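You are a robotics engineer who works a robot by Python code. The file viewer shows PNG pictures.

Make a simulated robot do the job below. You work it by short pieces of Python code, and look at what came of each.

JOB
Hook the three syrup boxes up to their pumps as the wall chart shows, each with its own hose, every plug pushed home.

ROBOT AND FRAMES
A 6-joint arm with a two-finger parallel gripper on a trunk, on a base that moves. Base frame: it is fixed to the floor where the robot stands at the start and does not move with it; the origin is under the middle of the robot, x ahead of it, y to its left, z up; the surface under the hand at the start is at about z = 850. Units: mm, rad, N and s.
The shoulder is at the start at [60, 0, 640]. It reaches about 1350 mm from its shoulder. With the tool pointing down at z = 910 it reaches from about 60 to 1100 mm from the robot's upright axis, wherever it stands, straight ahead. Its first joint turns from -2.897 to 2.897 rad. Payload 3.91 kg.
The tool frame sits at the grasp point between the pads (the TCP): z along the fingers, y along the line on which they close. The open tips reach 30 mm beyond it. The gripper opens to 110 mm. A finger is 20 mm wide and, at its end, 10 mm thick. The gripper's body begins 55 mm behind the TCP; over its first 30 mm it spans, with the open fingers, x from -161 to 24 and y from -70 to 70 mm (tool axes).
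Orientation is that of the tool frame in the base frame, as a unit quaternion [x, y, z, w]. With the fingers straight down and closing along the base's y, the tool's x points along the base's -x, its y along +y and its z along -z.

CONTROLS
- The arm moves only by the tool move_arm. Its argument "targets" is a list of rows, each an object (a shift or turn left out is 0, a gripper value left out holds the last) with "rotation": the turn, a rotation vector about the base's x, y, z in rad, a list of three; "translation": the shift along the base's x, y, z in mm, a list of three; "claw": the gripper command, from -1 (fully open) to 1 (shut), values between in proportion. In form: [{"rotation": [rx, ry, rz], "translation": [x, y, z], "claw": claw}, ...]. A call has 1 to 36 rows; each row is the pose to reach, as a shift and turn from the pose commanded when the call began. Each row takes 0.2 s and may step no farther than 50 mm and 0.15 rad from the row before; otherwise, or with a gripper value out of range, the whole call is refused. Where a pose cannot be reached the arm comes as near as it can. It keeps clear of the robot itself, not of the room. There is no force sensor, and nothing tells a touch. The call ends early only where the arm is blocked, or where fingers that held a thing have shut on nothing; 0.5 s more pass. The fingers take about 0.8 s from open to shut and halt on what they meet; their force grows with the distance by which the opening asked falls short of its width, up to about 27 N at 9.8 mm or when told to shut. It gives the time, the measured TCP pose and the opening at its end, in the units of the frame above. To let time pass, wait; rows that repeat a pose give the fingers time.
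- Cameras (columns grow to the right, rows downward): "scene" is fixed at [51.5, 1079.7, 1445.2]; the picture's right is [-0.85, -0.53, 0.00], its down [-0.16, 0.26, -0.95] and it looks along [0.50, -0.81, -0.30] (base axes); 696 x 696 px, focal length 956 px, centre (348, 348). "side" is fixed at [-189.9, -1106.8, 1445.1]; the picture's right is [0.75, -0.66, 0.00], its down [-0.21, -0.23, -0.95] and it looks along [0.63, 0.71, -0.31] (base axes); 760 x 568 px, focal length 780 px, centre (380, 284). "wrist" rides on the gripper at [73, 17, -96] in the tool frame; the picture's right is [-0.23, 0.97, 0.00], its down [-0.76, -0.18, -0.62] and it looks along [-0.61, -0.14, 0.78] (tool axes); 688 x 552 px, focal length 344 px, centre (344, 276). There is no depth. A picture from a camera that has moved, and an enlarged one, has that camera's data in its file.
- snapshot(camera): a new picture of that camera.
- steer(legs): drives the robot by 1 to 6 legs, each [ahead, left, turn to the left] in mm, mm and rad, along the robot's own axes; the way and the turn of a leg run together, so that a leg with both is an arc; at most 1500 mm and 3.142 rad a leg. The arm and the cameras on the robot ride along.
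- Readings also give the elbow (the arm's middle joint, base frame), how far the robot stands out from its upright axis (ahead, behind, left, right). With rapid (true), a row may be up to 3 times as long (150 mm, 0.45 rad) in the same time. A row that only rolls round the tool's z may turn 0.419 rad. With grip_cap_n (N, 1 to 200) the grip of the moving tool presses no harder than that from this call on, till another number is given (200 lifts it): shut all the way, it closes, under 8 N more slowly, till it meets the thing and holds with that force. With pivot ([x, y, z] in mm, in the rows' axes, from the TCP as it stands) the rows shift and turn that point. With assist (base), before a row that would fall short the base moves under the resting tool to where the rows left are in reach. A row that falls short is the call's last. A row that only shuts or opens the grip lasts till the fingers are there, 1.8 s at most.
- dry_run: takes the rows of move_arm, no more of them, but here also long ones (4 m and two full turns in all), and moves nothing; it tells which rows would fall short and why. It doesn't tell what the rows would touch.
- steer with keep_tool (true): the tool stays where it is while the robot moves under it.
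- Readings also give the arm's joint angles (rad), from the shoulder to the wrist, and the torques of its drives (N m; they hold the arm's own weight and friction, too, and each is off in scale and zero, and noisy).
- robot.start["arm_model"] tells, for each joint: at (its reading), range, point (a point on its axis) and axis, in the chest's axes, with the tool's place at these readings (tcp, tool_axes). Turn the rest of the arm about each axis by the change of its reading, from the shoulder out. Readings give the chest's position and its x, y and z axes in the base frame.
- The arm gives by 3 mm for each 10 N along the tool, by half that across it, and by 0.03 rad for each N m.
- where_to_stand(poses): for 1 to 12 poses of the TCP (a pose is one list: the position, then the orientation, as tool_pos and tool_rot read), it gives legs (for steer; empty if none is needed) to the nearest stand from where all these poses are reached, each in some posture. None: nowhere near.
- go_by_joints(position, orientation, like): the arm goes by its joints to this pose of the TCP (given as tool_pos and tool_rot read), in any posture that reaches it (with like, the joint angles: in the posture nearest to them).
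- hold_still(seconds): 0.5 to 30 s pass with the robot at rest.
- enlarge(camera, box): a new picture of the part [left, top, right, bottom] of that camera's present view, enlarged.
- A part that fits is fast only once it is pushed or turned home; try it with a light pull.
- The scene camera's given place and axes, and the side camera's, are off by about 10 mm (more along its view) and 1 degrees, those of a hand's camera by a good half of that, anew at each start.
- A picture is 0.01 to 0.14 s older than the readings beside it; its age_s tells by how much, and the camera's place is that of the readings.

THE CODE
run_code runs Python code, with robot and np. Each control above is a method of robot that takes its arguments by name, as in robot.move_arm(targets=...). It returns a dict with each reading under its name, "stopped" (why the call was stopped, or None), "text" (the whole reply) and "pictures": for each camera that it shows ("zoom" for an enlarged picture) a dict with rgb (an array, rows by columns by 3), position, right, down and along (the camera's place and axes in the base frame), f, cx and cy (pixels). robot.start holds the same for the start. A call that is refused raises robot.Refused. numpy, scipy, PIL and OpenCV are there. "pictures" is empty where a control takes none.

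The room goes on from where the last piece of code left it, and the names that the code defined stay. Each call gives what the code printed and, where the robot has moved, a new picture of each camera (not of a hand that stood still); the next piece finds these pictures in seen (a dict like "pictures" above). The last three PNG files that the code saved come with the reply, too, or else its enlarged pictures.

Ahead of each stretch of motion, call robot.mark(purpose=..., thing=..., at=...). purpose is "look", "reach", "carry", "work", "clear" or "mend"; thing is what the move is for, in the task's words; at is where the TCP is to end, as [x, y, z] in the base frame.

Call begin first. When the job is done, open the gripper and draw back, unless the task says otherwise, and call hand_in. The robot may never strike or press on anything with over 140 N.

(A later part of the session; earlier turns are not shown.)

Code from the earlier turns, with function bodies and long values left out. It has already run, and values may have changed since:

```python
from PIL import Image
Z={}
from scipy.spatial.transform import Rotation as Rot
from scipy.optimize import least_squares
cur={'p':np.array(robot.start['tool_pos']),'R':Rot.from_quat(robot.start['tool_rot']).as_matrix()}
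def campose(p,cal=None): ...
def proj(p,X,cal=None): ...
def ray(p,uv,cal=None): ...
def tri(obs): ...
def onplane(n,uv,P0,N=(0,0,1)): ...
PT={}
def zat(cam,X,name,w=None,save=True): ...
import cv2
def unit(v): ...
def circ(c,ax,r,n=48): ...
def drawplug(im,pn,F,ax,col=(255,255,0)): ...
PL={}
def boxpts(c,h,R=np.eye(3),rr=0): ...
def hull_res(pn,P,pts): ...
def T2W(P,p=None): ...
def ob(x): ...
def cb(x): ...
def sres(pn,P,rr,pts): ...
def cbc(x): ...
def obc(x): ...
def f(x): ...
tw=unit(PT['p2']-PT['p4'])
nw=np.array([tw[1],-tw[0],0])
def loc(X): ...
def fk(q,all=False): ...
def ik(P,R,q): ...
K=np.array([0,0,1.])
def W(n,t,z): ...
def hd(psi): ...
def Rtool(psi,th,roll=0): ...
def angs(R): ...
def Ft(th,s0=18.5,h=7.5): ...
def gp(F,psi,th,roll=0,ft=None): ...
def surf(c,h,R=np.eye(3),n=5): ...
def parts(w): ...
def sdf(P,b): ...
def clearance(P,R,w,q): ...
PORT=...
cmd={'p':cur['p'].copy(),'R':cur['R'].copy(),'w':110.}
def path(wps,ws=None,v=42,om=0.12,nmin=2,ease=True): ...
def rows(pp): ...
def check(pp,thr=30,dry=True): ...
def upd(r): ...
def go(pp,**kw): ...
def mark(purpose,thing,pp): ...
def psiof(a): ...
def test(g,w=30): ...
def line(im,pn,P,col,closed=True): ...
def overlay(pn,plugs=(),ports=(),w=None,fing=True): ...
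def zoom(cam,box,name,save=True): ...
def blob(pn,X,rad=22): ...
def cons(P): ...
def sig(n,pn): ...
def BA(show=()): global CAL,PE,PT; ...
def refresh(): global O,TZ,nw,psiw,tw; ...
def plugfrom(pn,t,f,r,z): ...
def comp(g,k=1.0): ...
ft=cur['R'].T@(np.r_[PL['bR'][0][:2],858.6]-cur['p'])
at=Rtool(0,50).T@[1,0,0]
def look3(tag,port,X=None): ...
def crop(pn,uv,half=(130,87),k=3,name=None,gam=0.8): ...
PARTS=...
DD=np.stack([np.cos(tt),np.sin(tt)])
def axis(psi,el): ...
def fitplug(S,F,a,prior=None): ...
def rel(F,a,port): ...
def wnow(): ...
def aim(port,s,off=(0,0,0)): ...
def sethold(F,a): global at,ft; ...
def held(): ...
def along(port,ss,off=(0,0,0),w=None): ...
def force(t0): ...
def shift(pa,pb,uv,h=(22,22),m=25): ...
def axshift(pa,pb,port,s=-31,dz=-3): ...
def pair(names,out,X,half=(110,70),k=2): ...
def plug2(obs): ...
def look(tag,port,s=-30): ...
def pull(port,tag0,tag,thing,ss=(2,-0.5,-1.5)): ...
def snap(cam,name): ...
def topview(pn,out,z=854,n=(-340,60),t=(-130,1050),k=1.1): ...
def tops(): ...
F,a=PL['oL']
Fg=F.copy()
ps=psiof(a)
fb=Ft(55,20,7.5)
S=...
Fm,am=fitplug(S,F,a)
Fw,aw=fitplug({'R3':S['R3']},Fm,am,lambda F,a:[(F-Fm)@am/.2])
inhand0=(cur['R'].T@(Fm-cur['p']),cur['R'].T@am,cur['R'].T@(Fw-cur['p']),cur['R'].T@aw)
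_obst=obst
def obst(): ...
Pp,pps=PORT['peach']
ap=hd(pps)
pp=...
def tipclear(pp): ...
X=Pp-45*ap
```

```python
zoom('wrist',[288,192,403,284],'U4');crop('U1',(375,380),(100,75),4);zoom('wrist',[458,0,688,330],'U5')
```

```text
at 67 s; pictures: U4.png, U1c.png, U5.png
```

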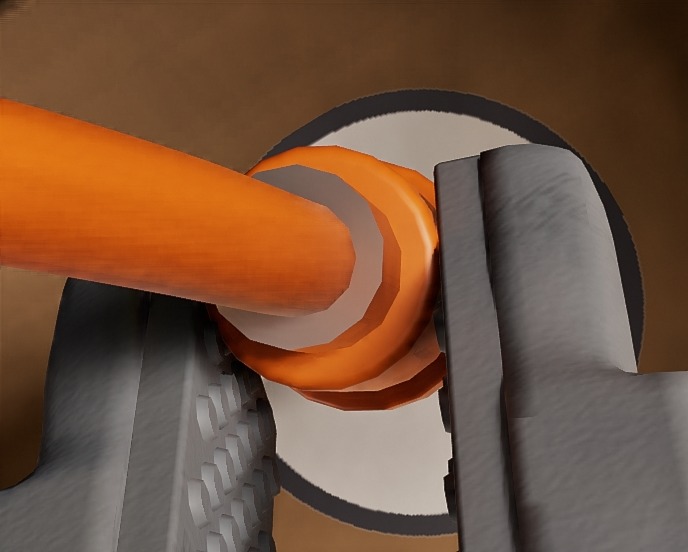

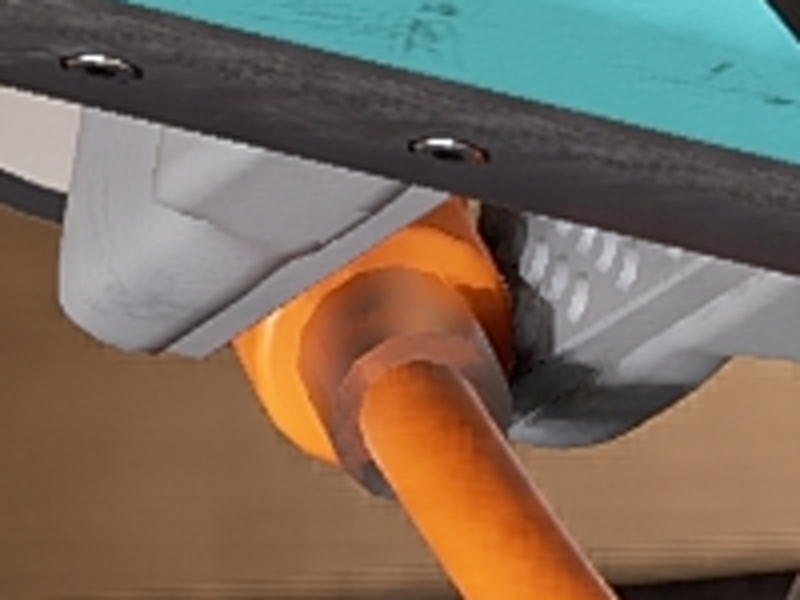

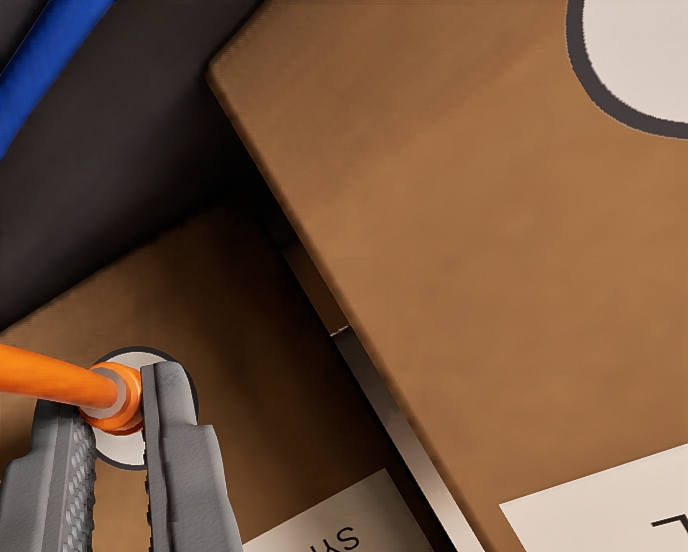

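```python
def hullres(p,P3,pts):
    uv=proj(p,P3);C,R=campose(p);sc=((P3.mean(0)-C)@R[:,2])/p['f'];return (np.array(pts)@DD-(uv@DD).max(0)).max(1)*sc
def joint(S,rings,tpts,wpts,port,F,a):
    P0,ps=PORT[port];ax=hd(ps)
    def res(x):
        F=x[:3];a=axis(x[3],x[4]);dR=Rot.from_rotvec(np.radians(x[8:11])).as_matrix();tp=cur['p']+x[5:8];tR=dR@cur['R'];P=P0+x[11:14];r=[]
        def cam(pn):
            p=Z[pn]
            if p['cam']!='wrist':return p
            campose(p);q=dict(p);q['R0']=dR@p['R0'];q['position']=tp+dR@(p['position']-cur['p']);return q
        def ptres(p,X,uv):
            C,R=campose(p);return (proj(p,X)-uv)*((X-C)@R[:,2])/p['f']
        for pn,D in S.items():
            p=cam(pn)
            for k,pts in D.items():
                if isinstance(k,str): r+=list(hullres(p,np.vstack([circ(F+s*a,a,rr) for s,rr in PARTS[k]]),pts)/.2)
                else: r+=list(ptres(p,F+k*a,pts)/.3)
        for pn,pts in rings.items(): r+=list(hullres(cam(pn),circ(P,ax,x[14],120),pts)/.15)
        for pn,n,uv in tpts: r+=list(ptres(cam(pn),tp+tR@PT[n],uv)/.3)
        for pn,n,uv in wpts: r+=list(ptres(cam(pn),PT[n],uv)/.5)
        r+=list(x[5:8]/1.)+list(x[8:11]/.2)+[x[11]/2,x[12]/2,x[13]/.3]
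        return np.array(r)
    s=least_squares(res,np.r_[F,psiof(a),np.degrees(np.arcsin(a[2])),np.zeros(9)+1e-3,21],diff_step=None);x=s.x
    print('tool err',x[5:11],'port shift',x[11:14],'ring',x[14],'rms',np.sqrt(np.mean(s.fun**2)).round(2),'max',np.abs(s.fun).max().round(1),'sd',np.sqrt(np.diag(np.linalg.pinv(s.jac.T@s.jac)))[:5])
    return x[:3],axis(x[3],x[4]),P0+x[11:14]
S={'U2c':dict(pin=[(510,249),(630,250),(745,250),(510,301),(630,303),(745,305),(766,278)],fl=[(450,186),(498,187),(450,357),(498,358),(508,225),(507,320)],bo=[(350,199),(430,199),(395,341),(430,342)]),
'U1c':dict(fr=[(335,425),(355,365),(420,333),(480,355),(512,410),(375,494)],bo=[(245,372),(290,440),(330,462),(513,330)]),
'U4':dict(fr=[(217,308),(262,344),(330,343),(378,296),(384,250),(343,181),(295,164)],bo=[(320,145),(395,175),(240,361)],fl=[(400,168),(433,185),(370,411),(315,402),(435,391)])}
rings={'U3':[(290,157),(375,129),(460,153),(515,220),(529,285),(380,431),(320,419),(285,398)],'U4':[(420,89),(330,108),(520,112),(625,222),(644,315),(420,535),(335,517),(280,484)],'Pe':[(259.5,352),(434.5,341),(353,263.5),(341,430),(286,290),(410,284),(408,404),(284,409)]}
Fm,am,Pn=joint(S,rings,[('U1','T_s1',(300,321)),('U1','T_s2',(387,342)),('U1','T_s3',(596,392)),('U1','T_s4',(682,412))],[('U5','tLbr',(499,505))],'peach',*held())
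PORT['peach']=(Pn,-46.5);rel(Fm,am,'peach');print(inhand0)
ims=[]
for pn in['Pe','U3']:
    im=Z[pn]['rgb'].copy()
    for u,v in rings[pn]: cv2.circle(im,(int(u),int(v)),2,(0,255,0),-1)
    ims.append(im[100:500,200:600])
Image.fromarray(np.hstack(ims)).save('rg.png')
```

```text
tool err [-0.47 -0.7  -0.18 -0.22  0.09 -0.44] port shift [ 0.95 -1.55 -0.67] ring 22.166843505614175 rms 1.13 max 4.4 sd [0.12 0.11 0.07 0.24 0.15]
vs peach tip (fwd,left,up) [-15.31   0.45   0.24] flange [-43.81  -0.11   0.11] yaw 1.14 elev 0.25 | in tool [-6.55  0.23 43.  ] [-0.5922, 0.001, 0.8058]
(array([-6.24,  0.02, 41.11]), array([-0.6 , -0.03,  0.8 ]), array([-5.91,  0.45, 41.32]), array([-0.59, -0.02,  0.81]))
at 67 s; pictures: rg.png
```

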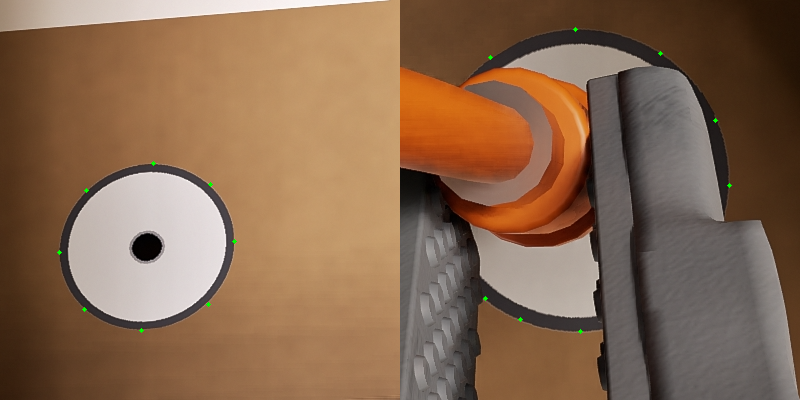

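```python
def wfit(pn,D,ft0,th):
    p=Z[pn];F0=p['tp']+p['tR']@ft0;a0=p['tR']@(Rtool(0,th).T@[1,0,0])
    Fw,aw=fitplug({pn:D},F0,a0,lambda F,a:[(F-F0)@a0/.3]);print(pn,p['tR'].T@(Fw-p['tp']),100*p['tR'].T@aw);return Fw,aw
wfit('L3',dict(fr=[(199,250),(215,295),(250,327),(295,334),(345,314),(376,275),(380,228),(355,183)],bo=[(320,147),(400,178),(200,290),(235,362)],fl=[(380,445),(435,430),(300,420)]),np.array([-7,0,39]),48.2);print('truth -66.94 -0.56')
wfit('O3',dict(fr=[(211,265),(225,320),(265,353),(310,358),(360,335),(388,295),(391,250),(365,203)],bo=[(360,172),(415,205),(206,300),(240,378)],fl=[(370,457),(435,440),(295,435)]),np.array([-9,0,40.5]),49);print('truth -65.78 -2.35')
Fw,aw=wfit('U4',S['U4'],np.array([-6.2,0,41.5]),54);rel(Fw,aw,'peach')
overlay('U4',[(Fm,am)],['peach'],fing=False)
```

```text
fit [ 746.64 -209.61  898.37  -13.42   -0.22] sd [0.27 0.26 0.14 0.4  0.24] rms 0.72 max 1.5
L3 [-7.07  1.86 38.65] [-65.99   0.07  75.13]
truth -66.94 -0.56
fit [ 693.5  -427.46  899.99  -14.78   -1.14] sd [0.27 0.26 0.14 0.4  0.24] rms 1.11 max 2.1
O3 [-8.92 -1.45 40.03] [-64.89  -2.02  76.06]
truth -65.78 -2.35
fit [770.45  11.71 899.13 -45.72  -0.25] sd [0.24 0.24 0.16 0.32 0.27] rms 0.93 max 2.0
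U4 [-5.38  1.18 41.8 ] [-58.72  -0.79  80.94]
vs peach tip (fwd,left,up) [-16.98   1.22   0.08] flange [-45.48   0.83   0.2 ] yaw 0.78 elev -0.25 | in tool [-5.38  1.18 41.8 ] [-0.5872, -0.0079, 0.8094]
at 67 s; pictures: ov_U4.png
```

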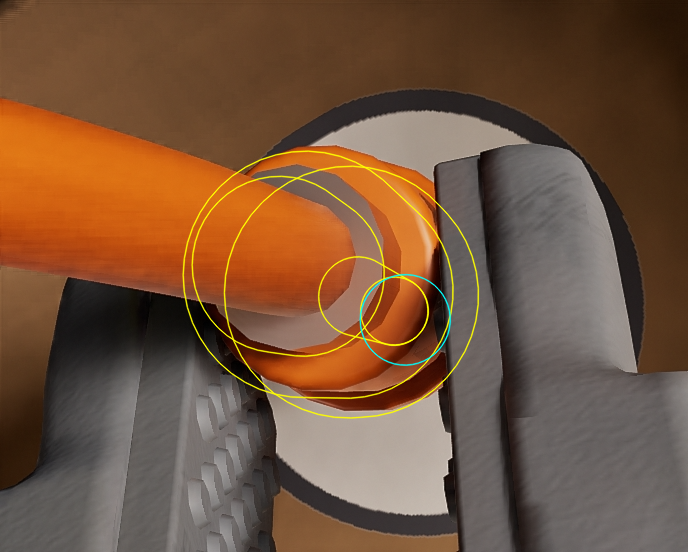

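```python
Pp=PORT['peach'][0];sethold(Fm,axis(-46.5+0.8,0.2));t0=cur['tau'].copy()
zat('side',Pp-15*ap,'V2',save=False);zat('scene',Pp-15*ap,'V1',save=False)
pp=along('peach',[-40,-35,-31,-28,-25.5,-24])
mark('work','orange hose plug into the peach tea box',along('peach',[0]))
r=go(pp);f=force(t0);print('force',f)
if f[0]<7:
    pp=along('peach',[-21,-16,-11,-6,-2,1,3,5]);r=go(pp);print('force',force(t0))
zat('side',Pp-15*ap,'M2');zat('scene',Pp-15*ap,'M1');zoom('wrist',[265,165,435,301],'M3')
print('box',shift('V2','M2',proj('V2',PT['pFRB'])),shift('V1','M1',(230,40),(30,12),12))
```

```text
t 68.5 stopped None pos [755.   17.8 918.4] err [ 0.59 -0.86  0.79] ang [-46.41  53.47  19.87] cmd [-46.37  53.59  20.  ] w 14.4 tau [  0.56 -24.15   1.07 -20.17  -0.97  -0.05   0.04]
force [-2.82 -2.89  0.56]
t 70.5 stopped None pos [771.1   1.3 919.1] err [-3.27  3.68  1.49] ang [-46.48  52.97  19.93] cmd [-46.37  53.59  20.  ] w 14.3 tau [  9.01 -23.45   1.23 -25.2   -2.37   0.73  -0.02]
force [13.81 -2.42  3.15]
box (array([0., 0.]), 0.99) (array([0., 0.]), 1.0)
at 71 s; pictures: scene, wrist, side, M2.png, M1.png, M3.png
```

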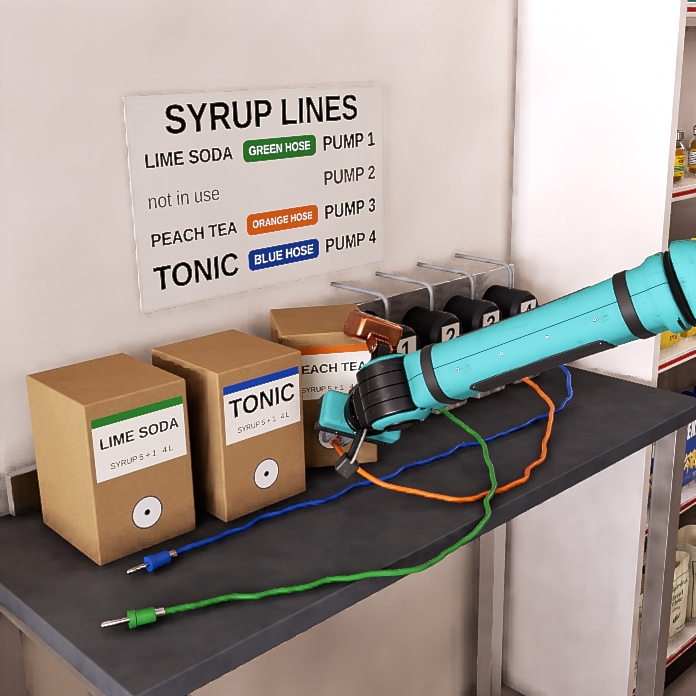

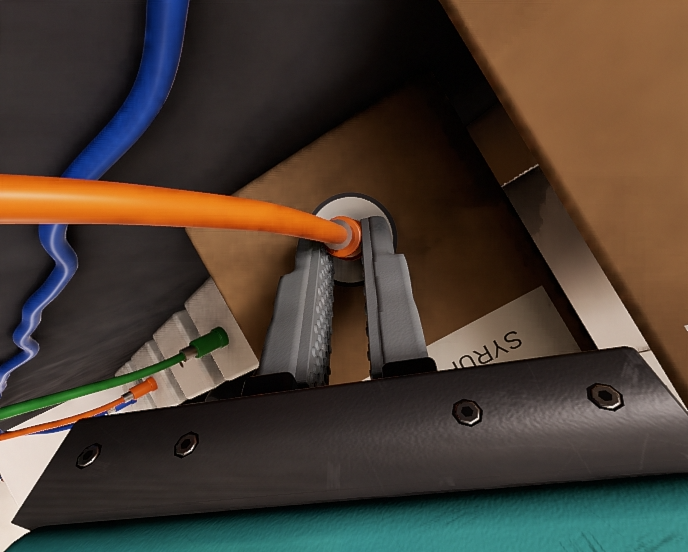

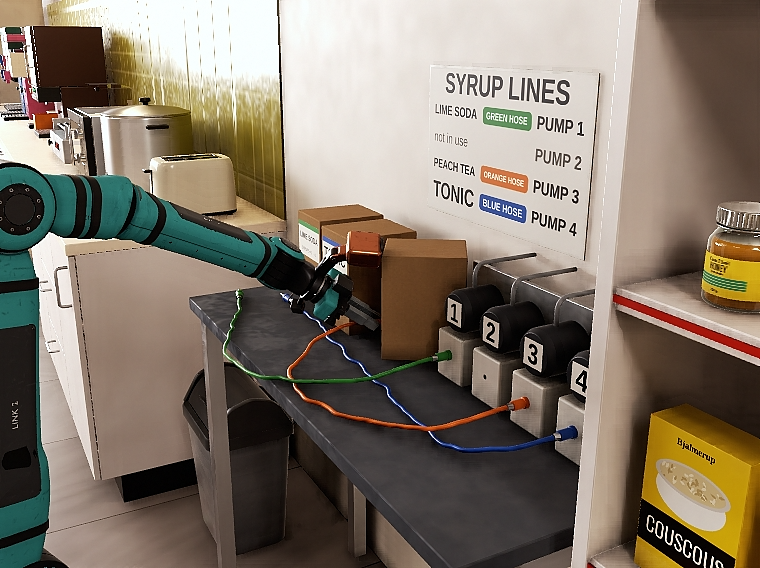

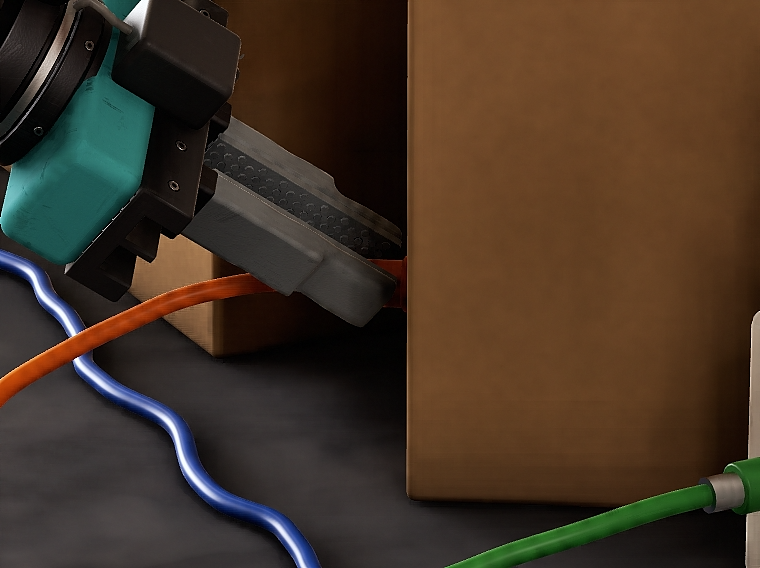

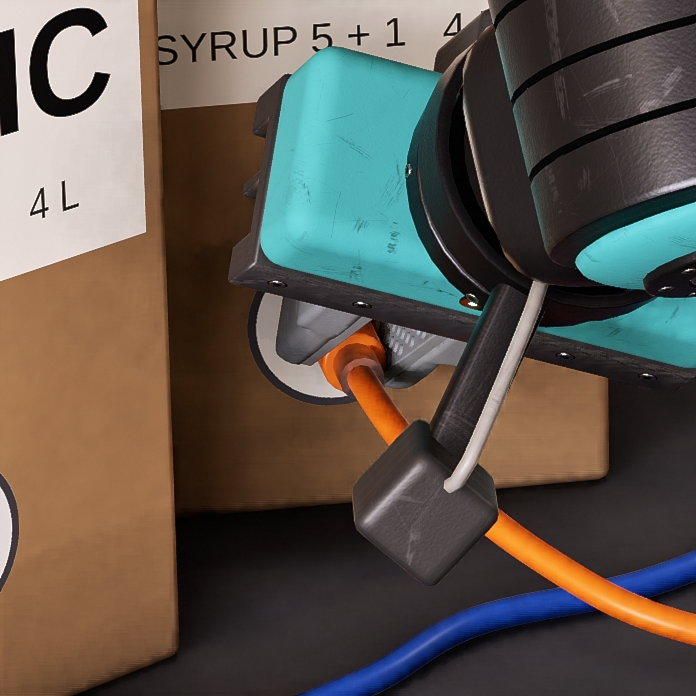

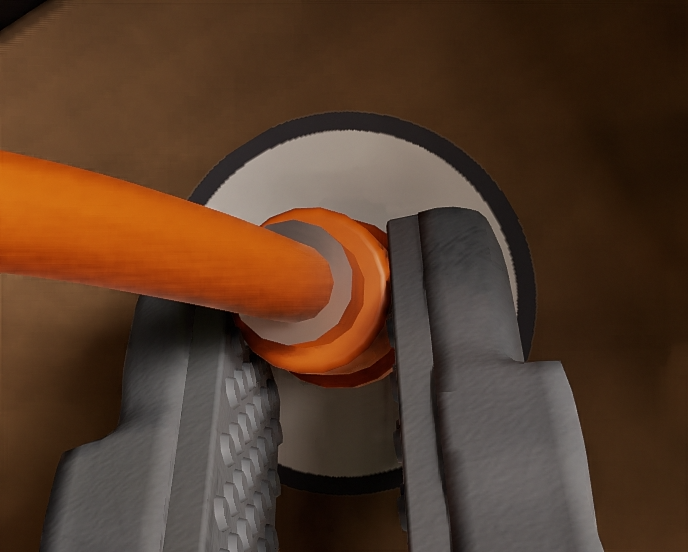

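```python
zat('side',cur['p']+cur['R']@[-140,0,-70],'Q')
crop('M2',(385,283),(65,44),6,gam=.55)
im=Z['M2c']['rgb'].copy();drawplug(im,'M2c',Pp+.4*ap,ap);Image.fromarray(im).save('ovM.png')
```

```text
at 71 s; pictures: Q.png, M2c.png, ovM.png
```

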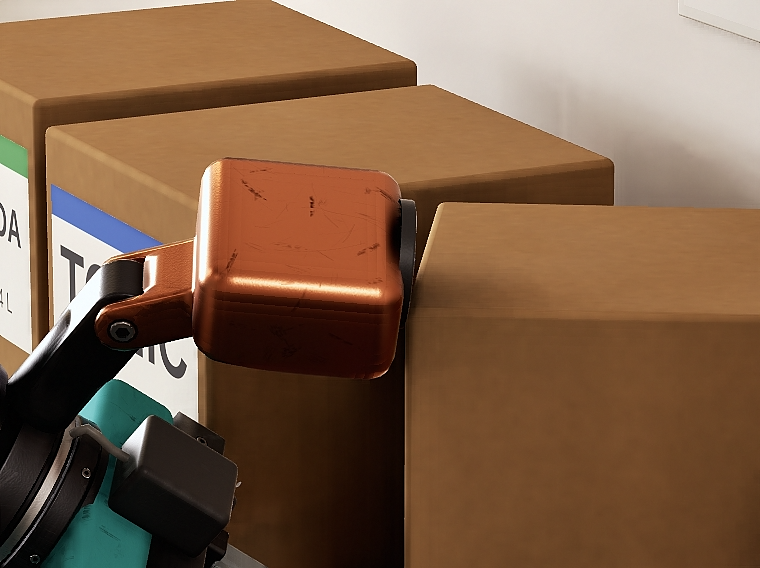

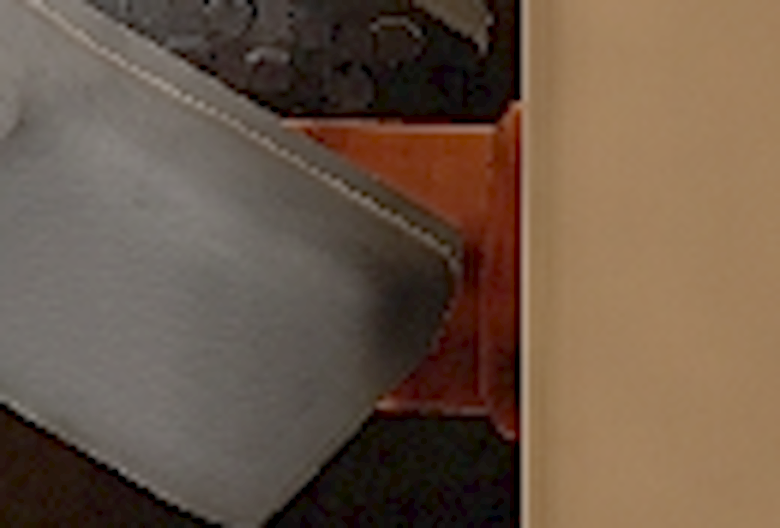

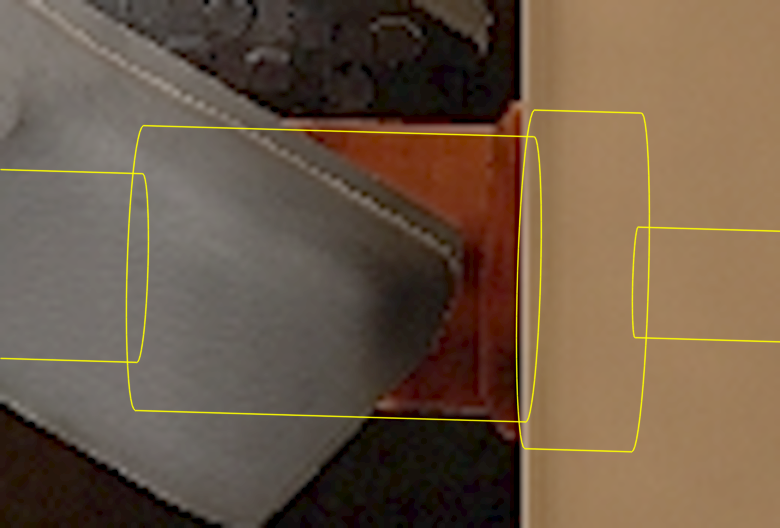

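```python
p,R,J=fk(cur['q'],True);idx=[0,1,3,4,5]
for nm,X in(('plug',ft),('housing',[-140,0,-62])):
    M=np.array([np.cross(J[i][1],p+R@X-J[i][0])/1000 for i in idx]);d=(cur['tau']-t0)[idx];f=np.linalg.solve(M[:3],d[:3]);print(nm,f,M[3:]@f,d[3:])
pp=along('peach',[1.5,-1.5,-3]);mark('work','light pull on orange plug in the peach tea box',pp);r=go(pp);print('force',force(t0))
zat('side',Pp-15*ap,'N2',save=False);crop('N2',(385,283),(65,44),6,gam=.55)
print('plug',shift('M2','N2',(400,283),(6,30),8),'finger',shift('M2','N2',(350,300),(30,30),15),'box',shift('V2','N2',proj('V2',PT['pFRB'])))
zoom('scene',[110,490,226,606],'J1');tops()
```

```text
plug [  7.33 -11.88   3.17] [-1.43  1.39] [-1.37  0.62]
housing [  7.68 -13.04   4.76] [-0.18  0.48] [-1.37  0.62]
t 71.3 stopped None pos [770.9   1.3 918.7] err [ 2.03 -2.12  1.09] ang [-46.55  53.33  19.88] cmd [-46.37  53.59  20.  ] w 14.3 tau [ -0.25 -26.14   1.5  -19.18  -0.23   0.74  -0.07]
force [-7.61 -6.06  1.46]
plug (array([-0.25,  0.75]), 0.96) finger (array([0., 1.]), 0.99) box (array([0., 0.]), 0.99)
at 71 s; pictures: scene, wrist, side, N2c.png, J1.png, top.png
```

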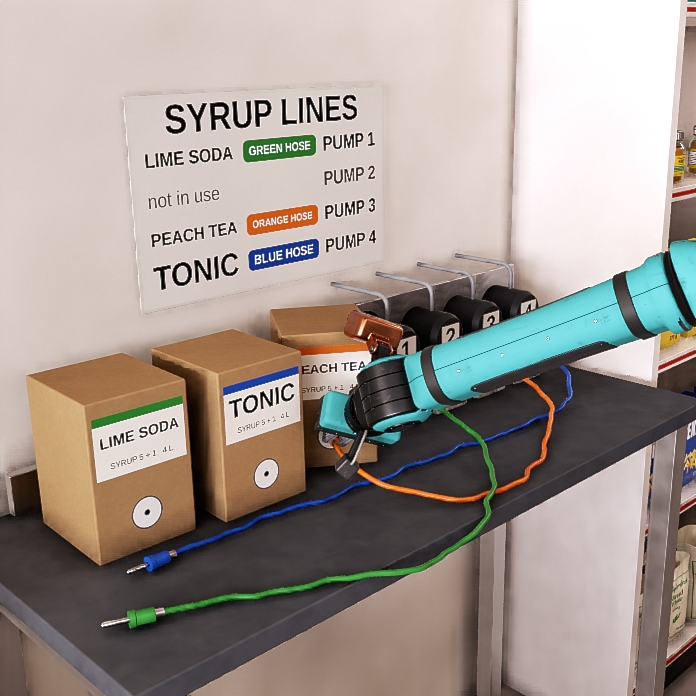

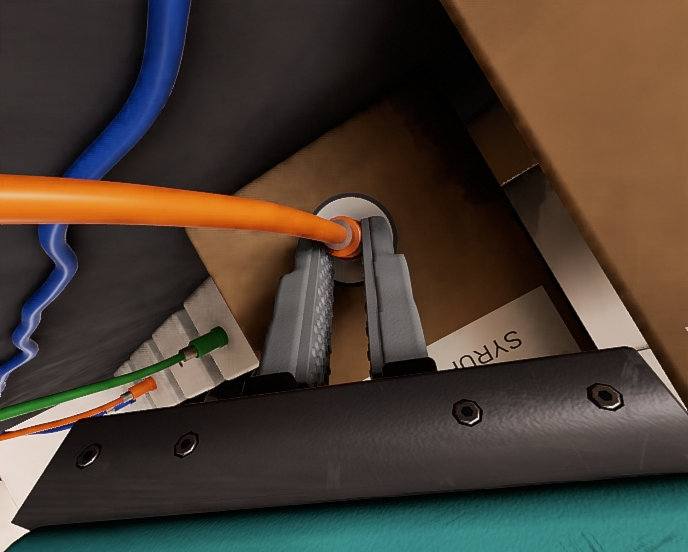

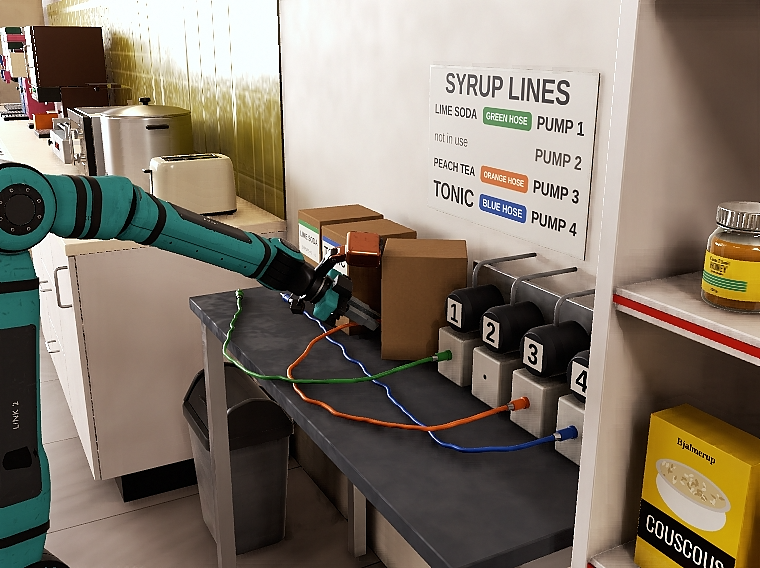

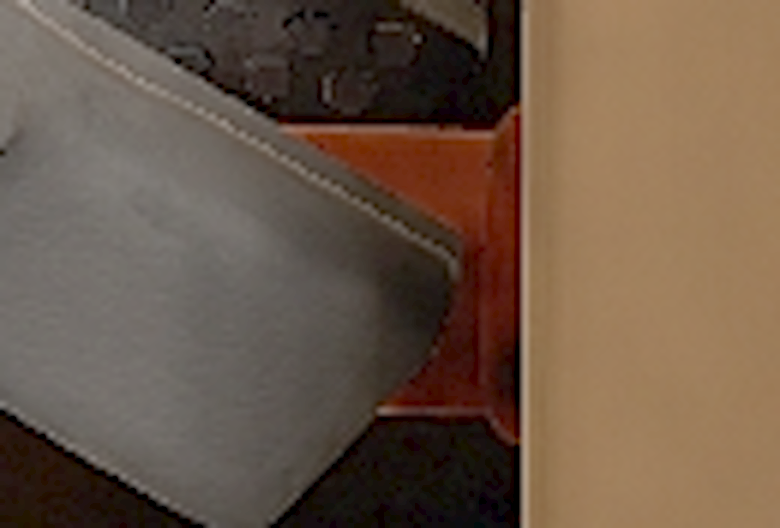

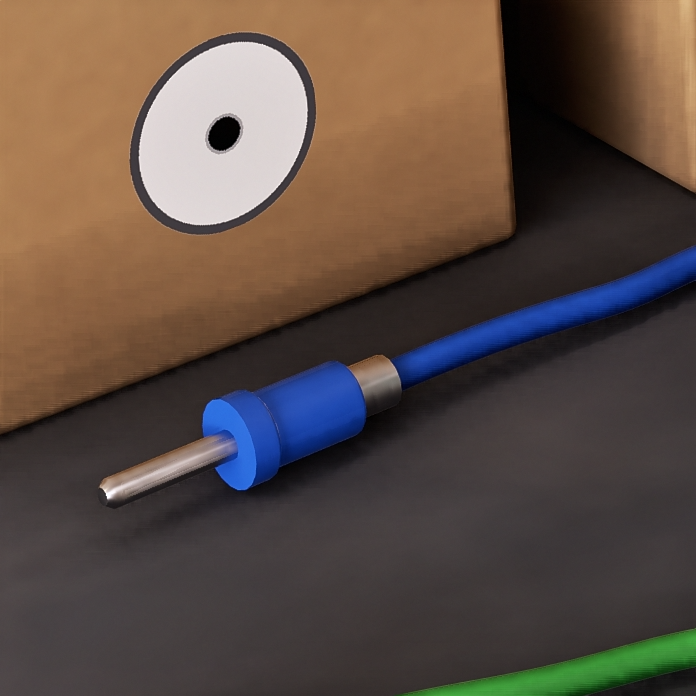

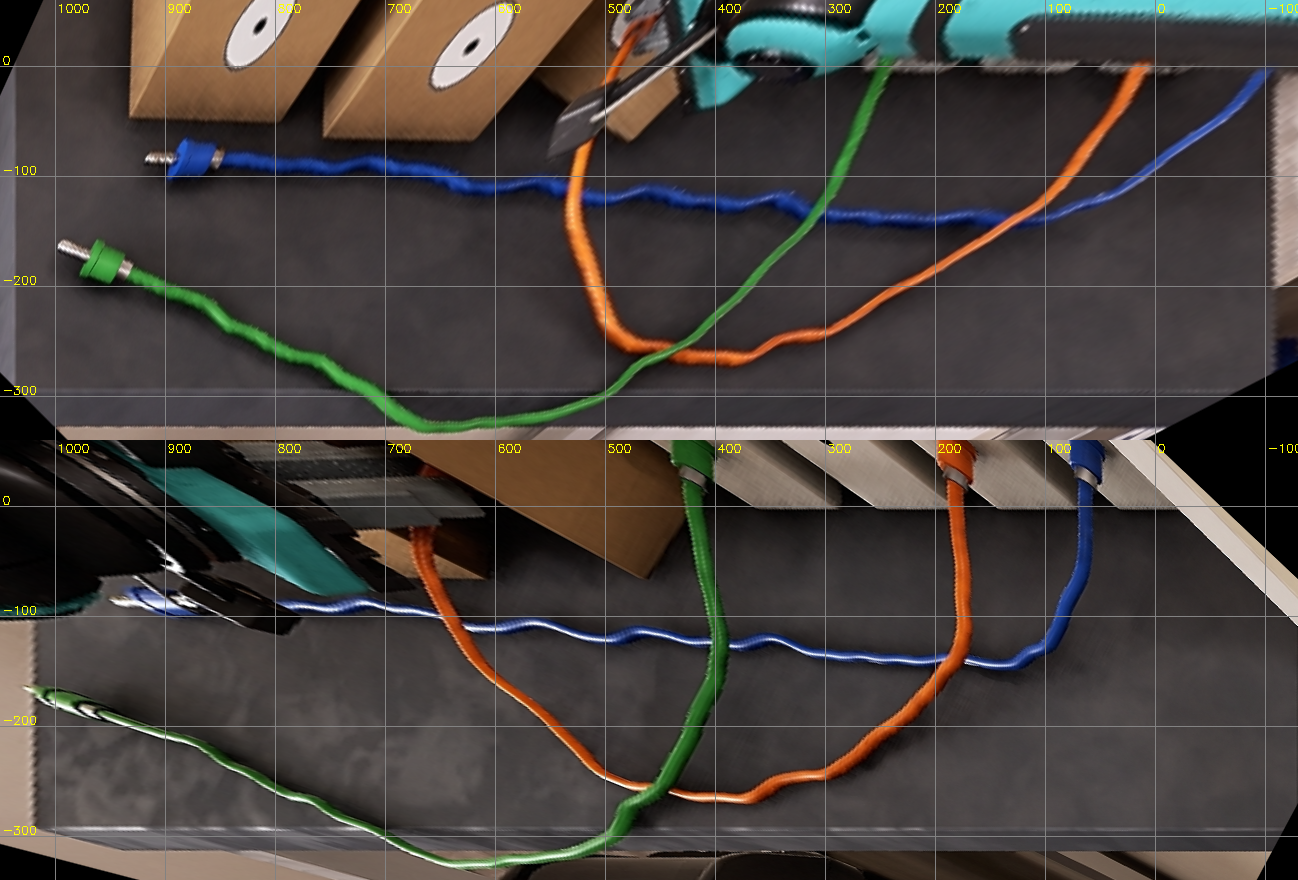

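```python
F,a=fitplug({'J1':{28.5:(102,497),0:(229,444),-38:(388,378)}},*plugfrom('J1',(102,497),(229,444),(388,378),859.5),lambda F,a:[(F[2]-859.6)/.1,(a[2]-.027)/.002])
PL['bL']=(F,a);print(loc(F),psiof(a));ps=psiof(a)
fb=Ft(56,21.5,7)
for yw,ro in((10,0),(13,0),(16,0),(10,-4),(12,-4),(14,-3)):
    print(yw,ro);test(gp(F,ps-yw,56,ro,fb),32)
```

```text
fit [820.68 349.19 859.61  77.09   1.46] sd [0.32 0.29 0.1  0.56 0.11] rms 1.26 max 2.0
[-93.12 894.31 859.61] 77.09170074222772
10 0
 q [-0.22  0.25  0.    1.8   1.19  0.81 -1.7 ] [(('body', 'tonic'), np.float64(-1.0)), (('fing', 'table'), np.float64(2.7)), (('body', 'lime'), np.float64(3.1)), (('cam', 'table'), np.float64(8.1)), (('wrist', 'tonic'), np.float64(10.0)), (('neck', 'tonic'), np.float64(18.3)), (('orange', 'lime'), np.float64(19.7)), (('fing', 'lime'), np.float64(22.2))]
13 0
 q [-0.23  0.23  0.    1.82  1.2   0.76 -1.68] [(('fing', 'table'), np.float64(2.7)), (('body', 'tonic'), np.float64(5.4)), (('body', 'lime'), np.float64(7.4)), (('cam', 'table'), np.float64(8.1)), (('orange', 'lime'), np.float64(20.5)), (('wrist', 'tonic'), np.float64(20.6)), (('fing', 'lime'), np.float64(24.0)), (('neck', 'tonic'), np.float64(25.2))]
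16 0
 q [-0.24  0.22  0.    1.84  1.21  0.71 -1.65] [(('fing', 'table'), np.float64(2.7)), (('cam', 'table'), np.float64(8.1)), (('body', 'lime'), np.float64(11.7)), (('body', 'tonic'), np.float64(12.0)), (('orange', 'lime'), np.float64(21.4)), (('fing', 'lime'), np.float64(25.9))]
10 -4
 q [-0.23  0.23  0.    1.82  1.2   0.77 -1.77] [(('fing', 'table'), np.float64(0.9)), (('body', 'tonic'), np.float64(2.4)), (('cam', 'table'), np.float64(7.3)), (('body', 'lime'), np.float64(8.0)), (('wrist', 'tonic'), np.float64(18.9)), (('neck', 'tonic'), np.float64(23.3)), (('fing', 'lime'), np.float64(24.1))]
12 -4
 q [-0.24  0.22  0.    1.83  1.21  0.73 -1.75] [(('fing', 'table'), np.float64(0.9)), (('body', 'tonic'), np.float64(6.7)), (('cam', 'table'), np.float64(7.3)), (('body', 'lime'), np.float64(10.8)), (('fing', 'lime'), np.float64(25.2)), (('wrist', 'tonic'), np.float64(25.9)), (('neck', 'tonic'), np.float64(27.9))]
14 -3
 q [-0.24  0.22  0.    1.84  1.21  0.71 -1.72] [(('fing', 'table'), np.float64(1.4)), (('cam', 'table'), np.float64(7.5)), (('body', 'tonic'), np.float64(10.6)), (('body', 'lime'), np.float64(12.4)), (('fing', 'lime'), np.float64(26.0)), (('orange', 'lime'), np.float64(29.6))]
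at 71 s; pictures: none, as the robot has not moved
```

```python
psg=ps-15;ag=hd(psg);lg=hd(psg+90)
Fg=F-20*a+20*ag+4*lg;Fg[2]=859.0
g0=aim('peach',0);g1=g0.copy();g1[:3]+=30*K-22*ap+7*hd(-46.5-90);g1[5]=18
wp=[g1,gp(W(-125,650,935),-8,55,6,fb),gp(W(-128,820,925),50,56,0,fb),gp(Fg+24*K,psg,56,0,fb),gp(Fg,psg,56,0,fb)]
pp=path(wp,[34,36,40,40,40]);check(pp)
```

```text
20 rows; q end [-0.24  0.23  0.    1.83  1.21  0.72 -1.66] max dq [0.04 0.08 0.   0.07 0.47 0.09 0.54]
[(('fing', 'table'), np.float64(2.1), 19), (('cam', 'table'), np.float64(7.5), 19), (('body', 'tonic'), np.float64(8.7), 18), (('body', 'lime'), np.float64(9.0), 18), (('orange', 'peach'), np.float64(16.7), 0), (('fing', 'peach'), np.float64(18.4), 0), (('orange', 'lime'), np.float64(19.8), 19), (('fing', 'lime'), np.float64(20.1), 18), (('wrist', 'tonic'), np.float64(26.4), 19), (('neck', 'tonic'), np.float64(28.7), 18)]
every row is in reach
at 71 s; pictures: scene, wrist, side
```

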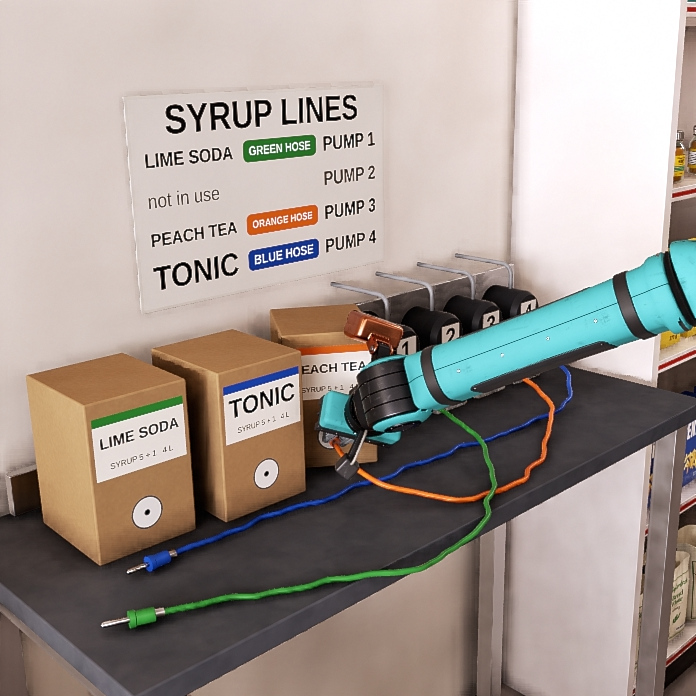

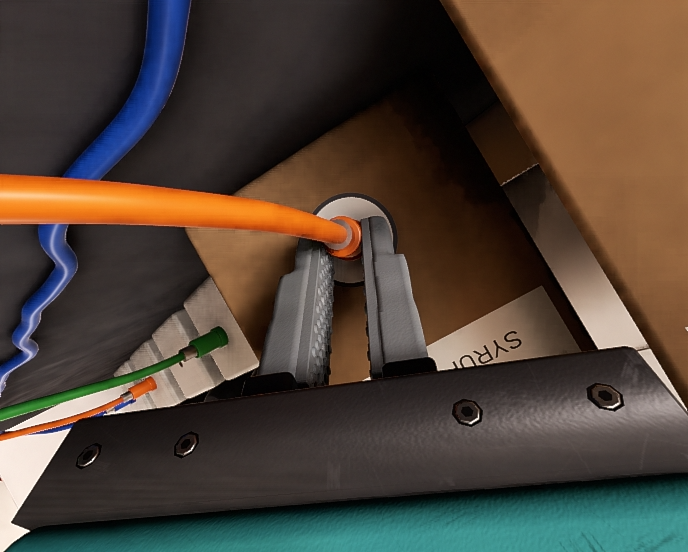

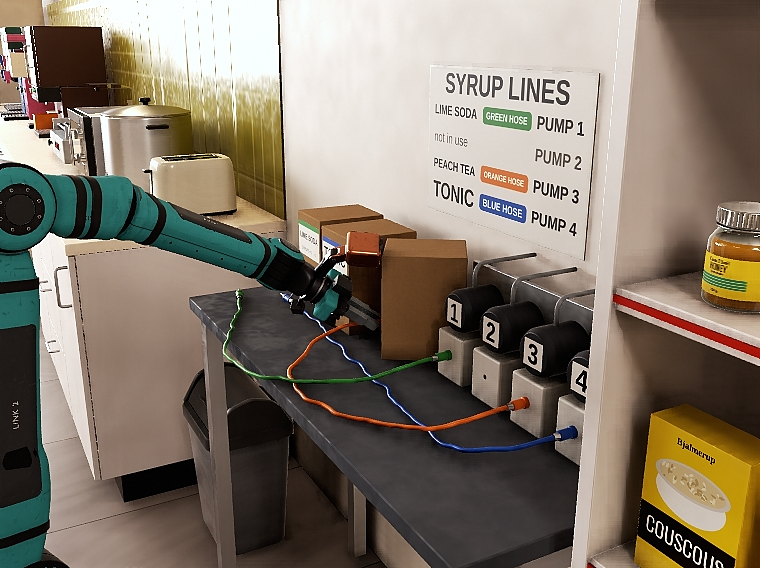

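```python
rel_=[(g0[:3],cmd['R'].copy(),34.)]
mark('clear','orange hose plug in the peach tea box',rel_);r=go(rel_)
zoom('wrist',[265,165,435,301],'W3',False)
pp=path(wp[:3]+[gp(Fg+24*K+3*lg,psg,56,0,fb)],[34,36,40,40],om=.11);check(pp,dry=False)
mark('reach','blue hose plug (box end)',pp);r=go(pp)
zat('scene',cur['p']+15*K,'R1',save=False);zoom('wrist',[230,130,460,314],'R3',False)
for pn in ['R1','R3']: overlay(pn,[PL['bL']],[])
zat('scene',Pp-15*ap,'V1',save=False);crop('V1',proj('V1',Pp-12*ap),(125,110),3)
```

```text
t 72.1 stopped None pos [769.6   0.1 918.5] err [-1.33 -1.15  0.89] ang [-46.24  53.43  19.89] cmd [-46.37  53.59  20.  ] w 34.3 tau [  0.75 -25.32   1.17 -21.37  -0.78   0.16  -0.09]
21 rows; q end [-0.24  0.21  0.    1.81  1.17  0.74 -1.6 ] max dq [0.04 0.08 0.   0.06 0.42 0.08 0.49]
[(('body', 'tonic'), np.float64(11.7), 20), (('body', 'lime'), np.float64(11.9), 20), (('orange', 'peach'), np.float64(14.7), 0), (('fing', 'peach'), np.float64(16.5), 0), (('fing', 'lime'), np.float64(23.0), 20), (('orange', 'lime'), np.float64(23.1), 20), (('fing', 'table'), np.float64(26.1), 20)]
t 76.9 stopped None pos [800.3 315.1 902.8] err [0.   0.49 1.73] ang [61.99 55.69  0.08] cmd [62.09 56.    0.  ] w 40.0 tau [ -0.19 -35.3    0.95 -21.54   0.9    0.18  -0.04]
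at 77 s; pictures: scene, wrist, side, ov_R1.png, ov_R3.png, V1c.png
```

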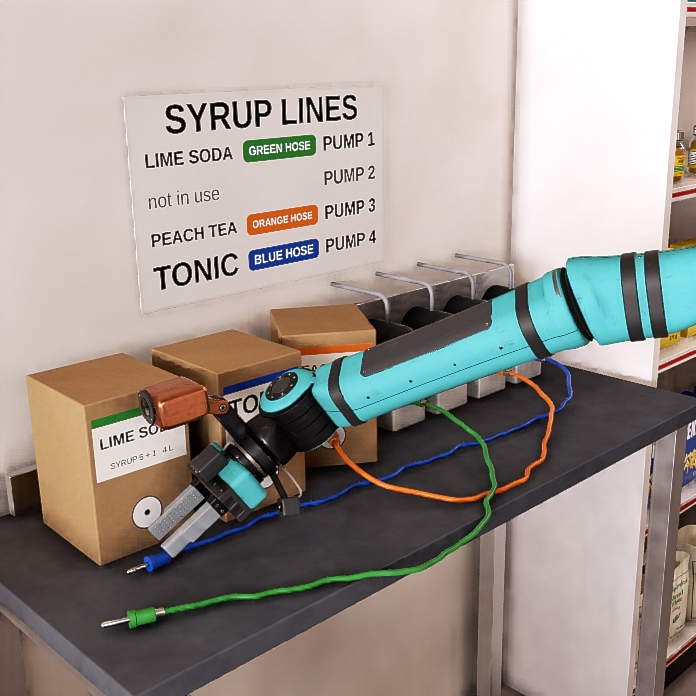

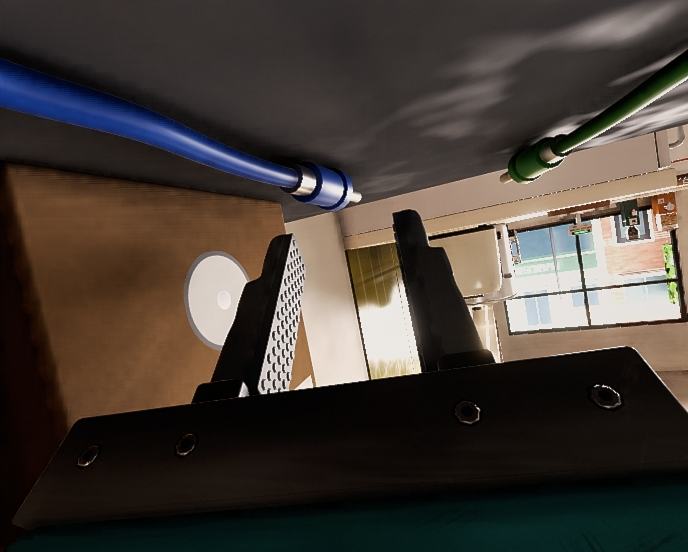

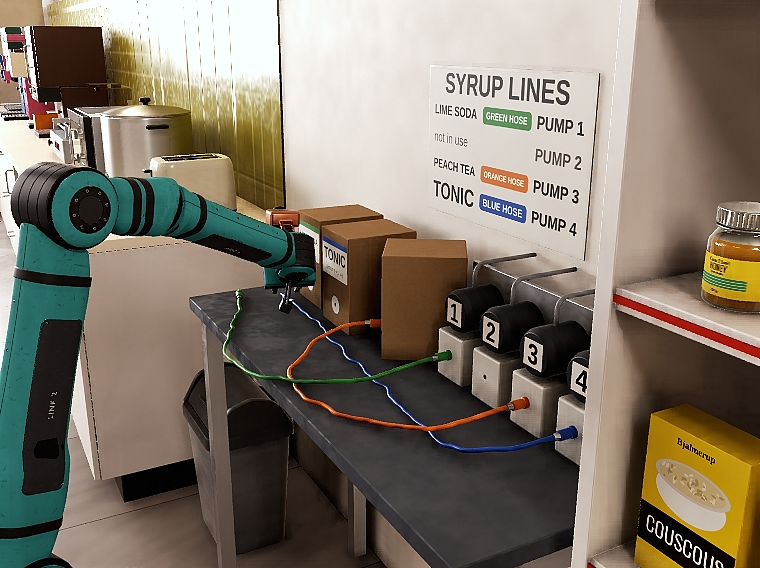

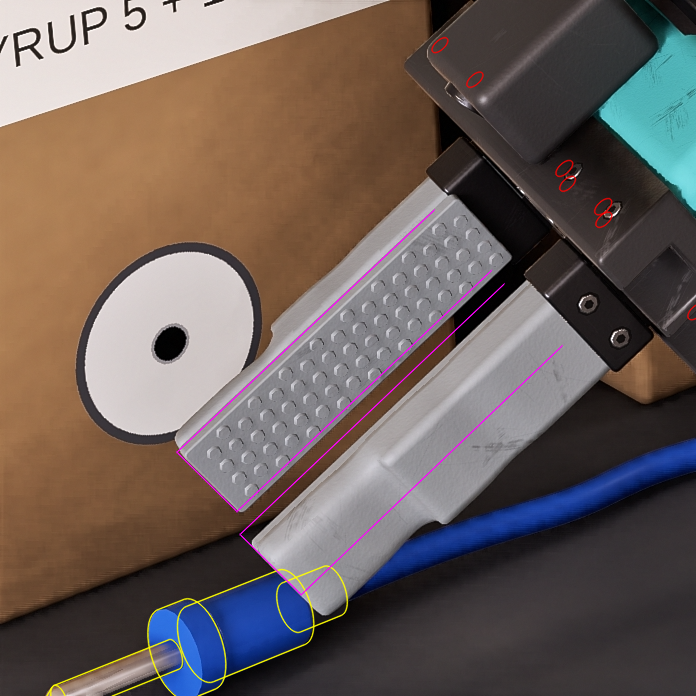

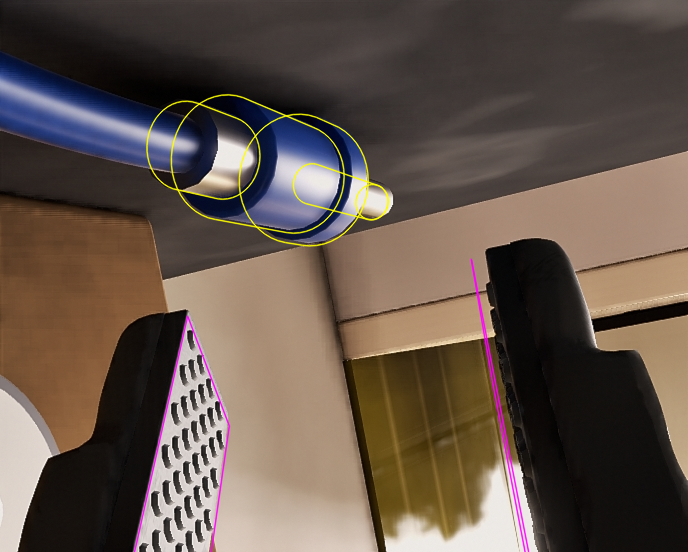

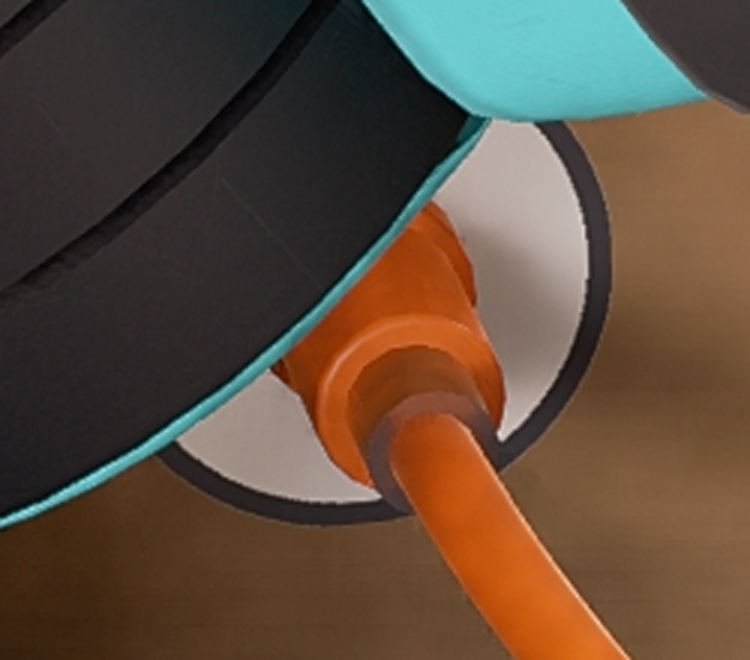

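```python
pp=path([gp(Fg-0.8*K+1*lg+0.5*ag,psg,56,0,fb)],nmin=3);pp.append((pp[-1][0],pp[-1][1],0.))
mark('reach','blue hose plug (box end)',pp);r=go(pp)
zat('scene',F-10*a,'R1',save=False);crop('R1',proj('R1',F-5*a),(210,130),2);zoom('wrist',[288,192,403,284],'R3')
```

```text
t 78.3 stopped None pos [801.4 314.2 877.6] err [-0.9   0.08  1.33] ang [61.82 55.76  0.1 ] cmd [62.09 56.    0.  ] w 15.0 tau [ -0.09 -35.69   1.45 -20.68   0.76   0.22  -0.08]
at 78 s; pictures: scene, wrist, side, R1c.png, R3.png
```

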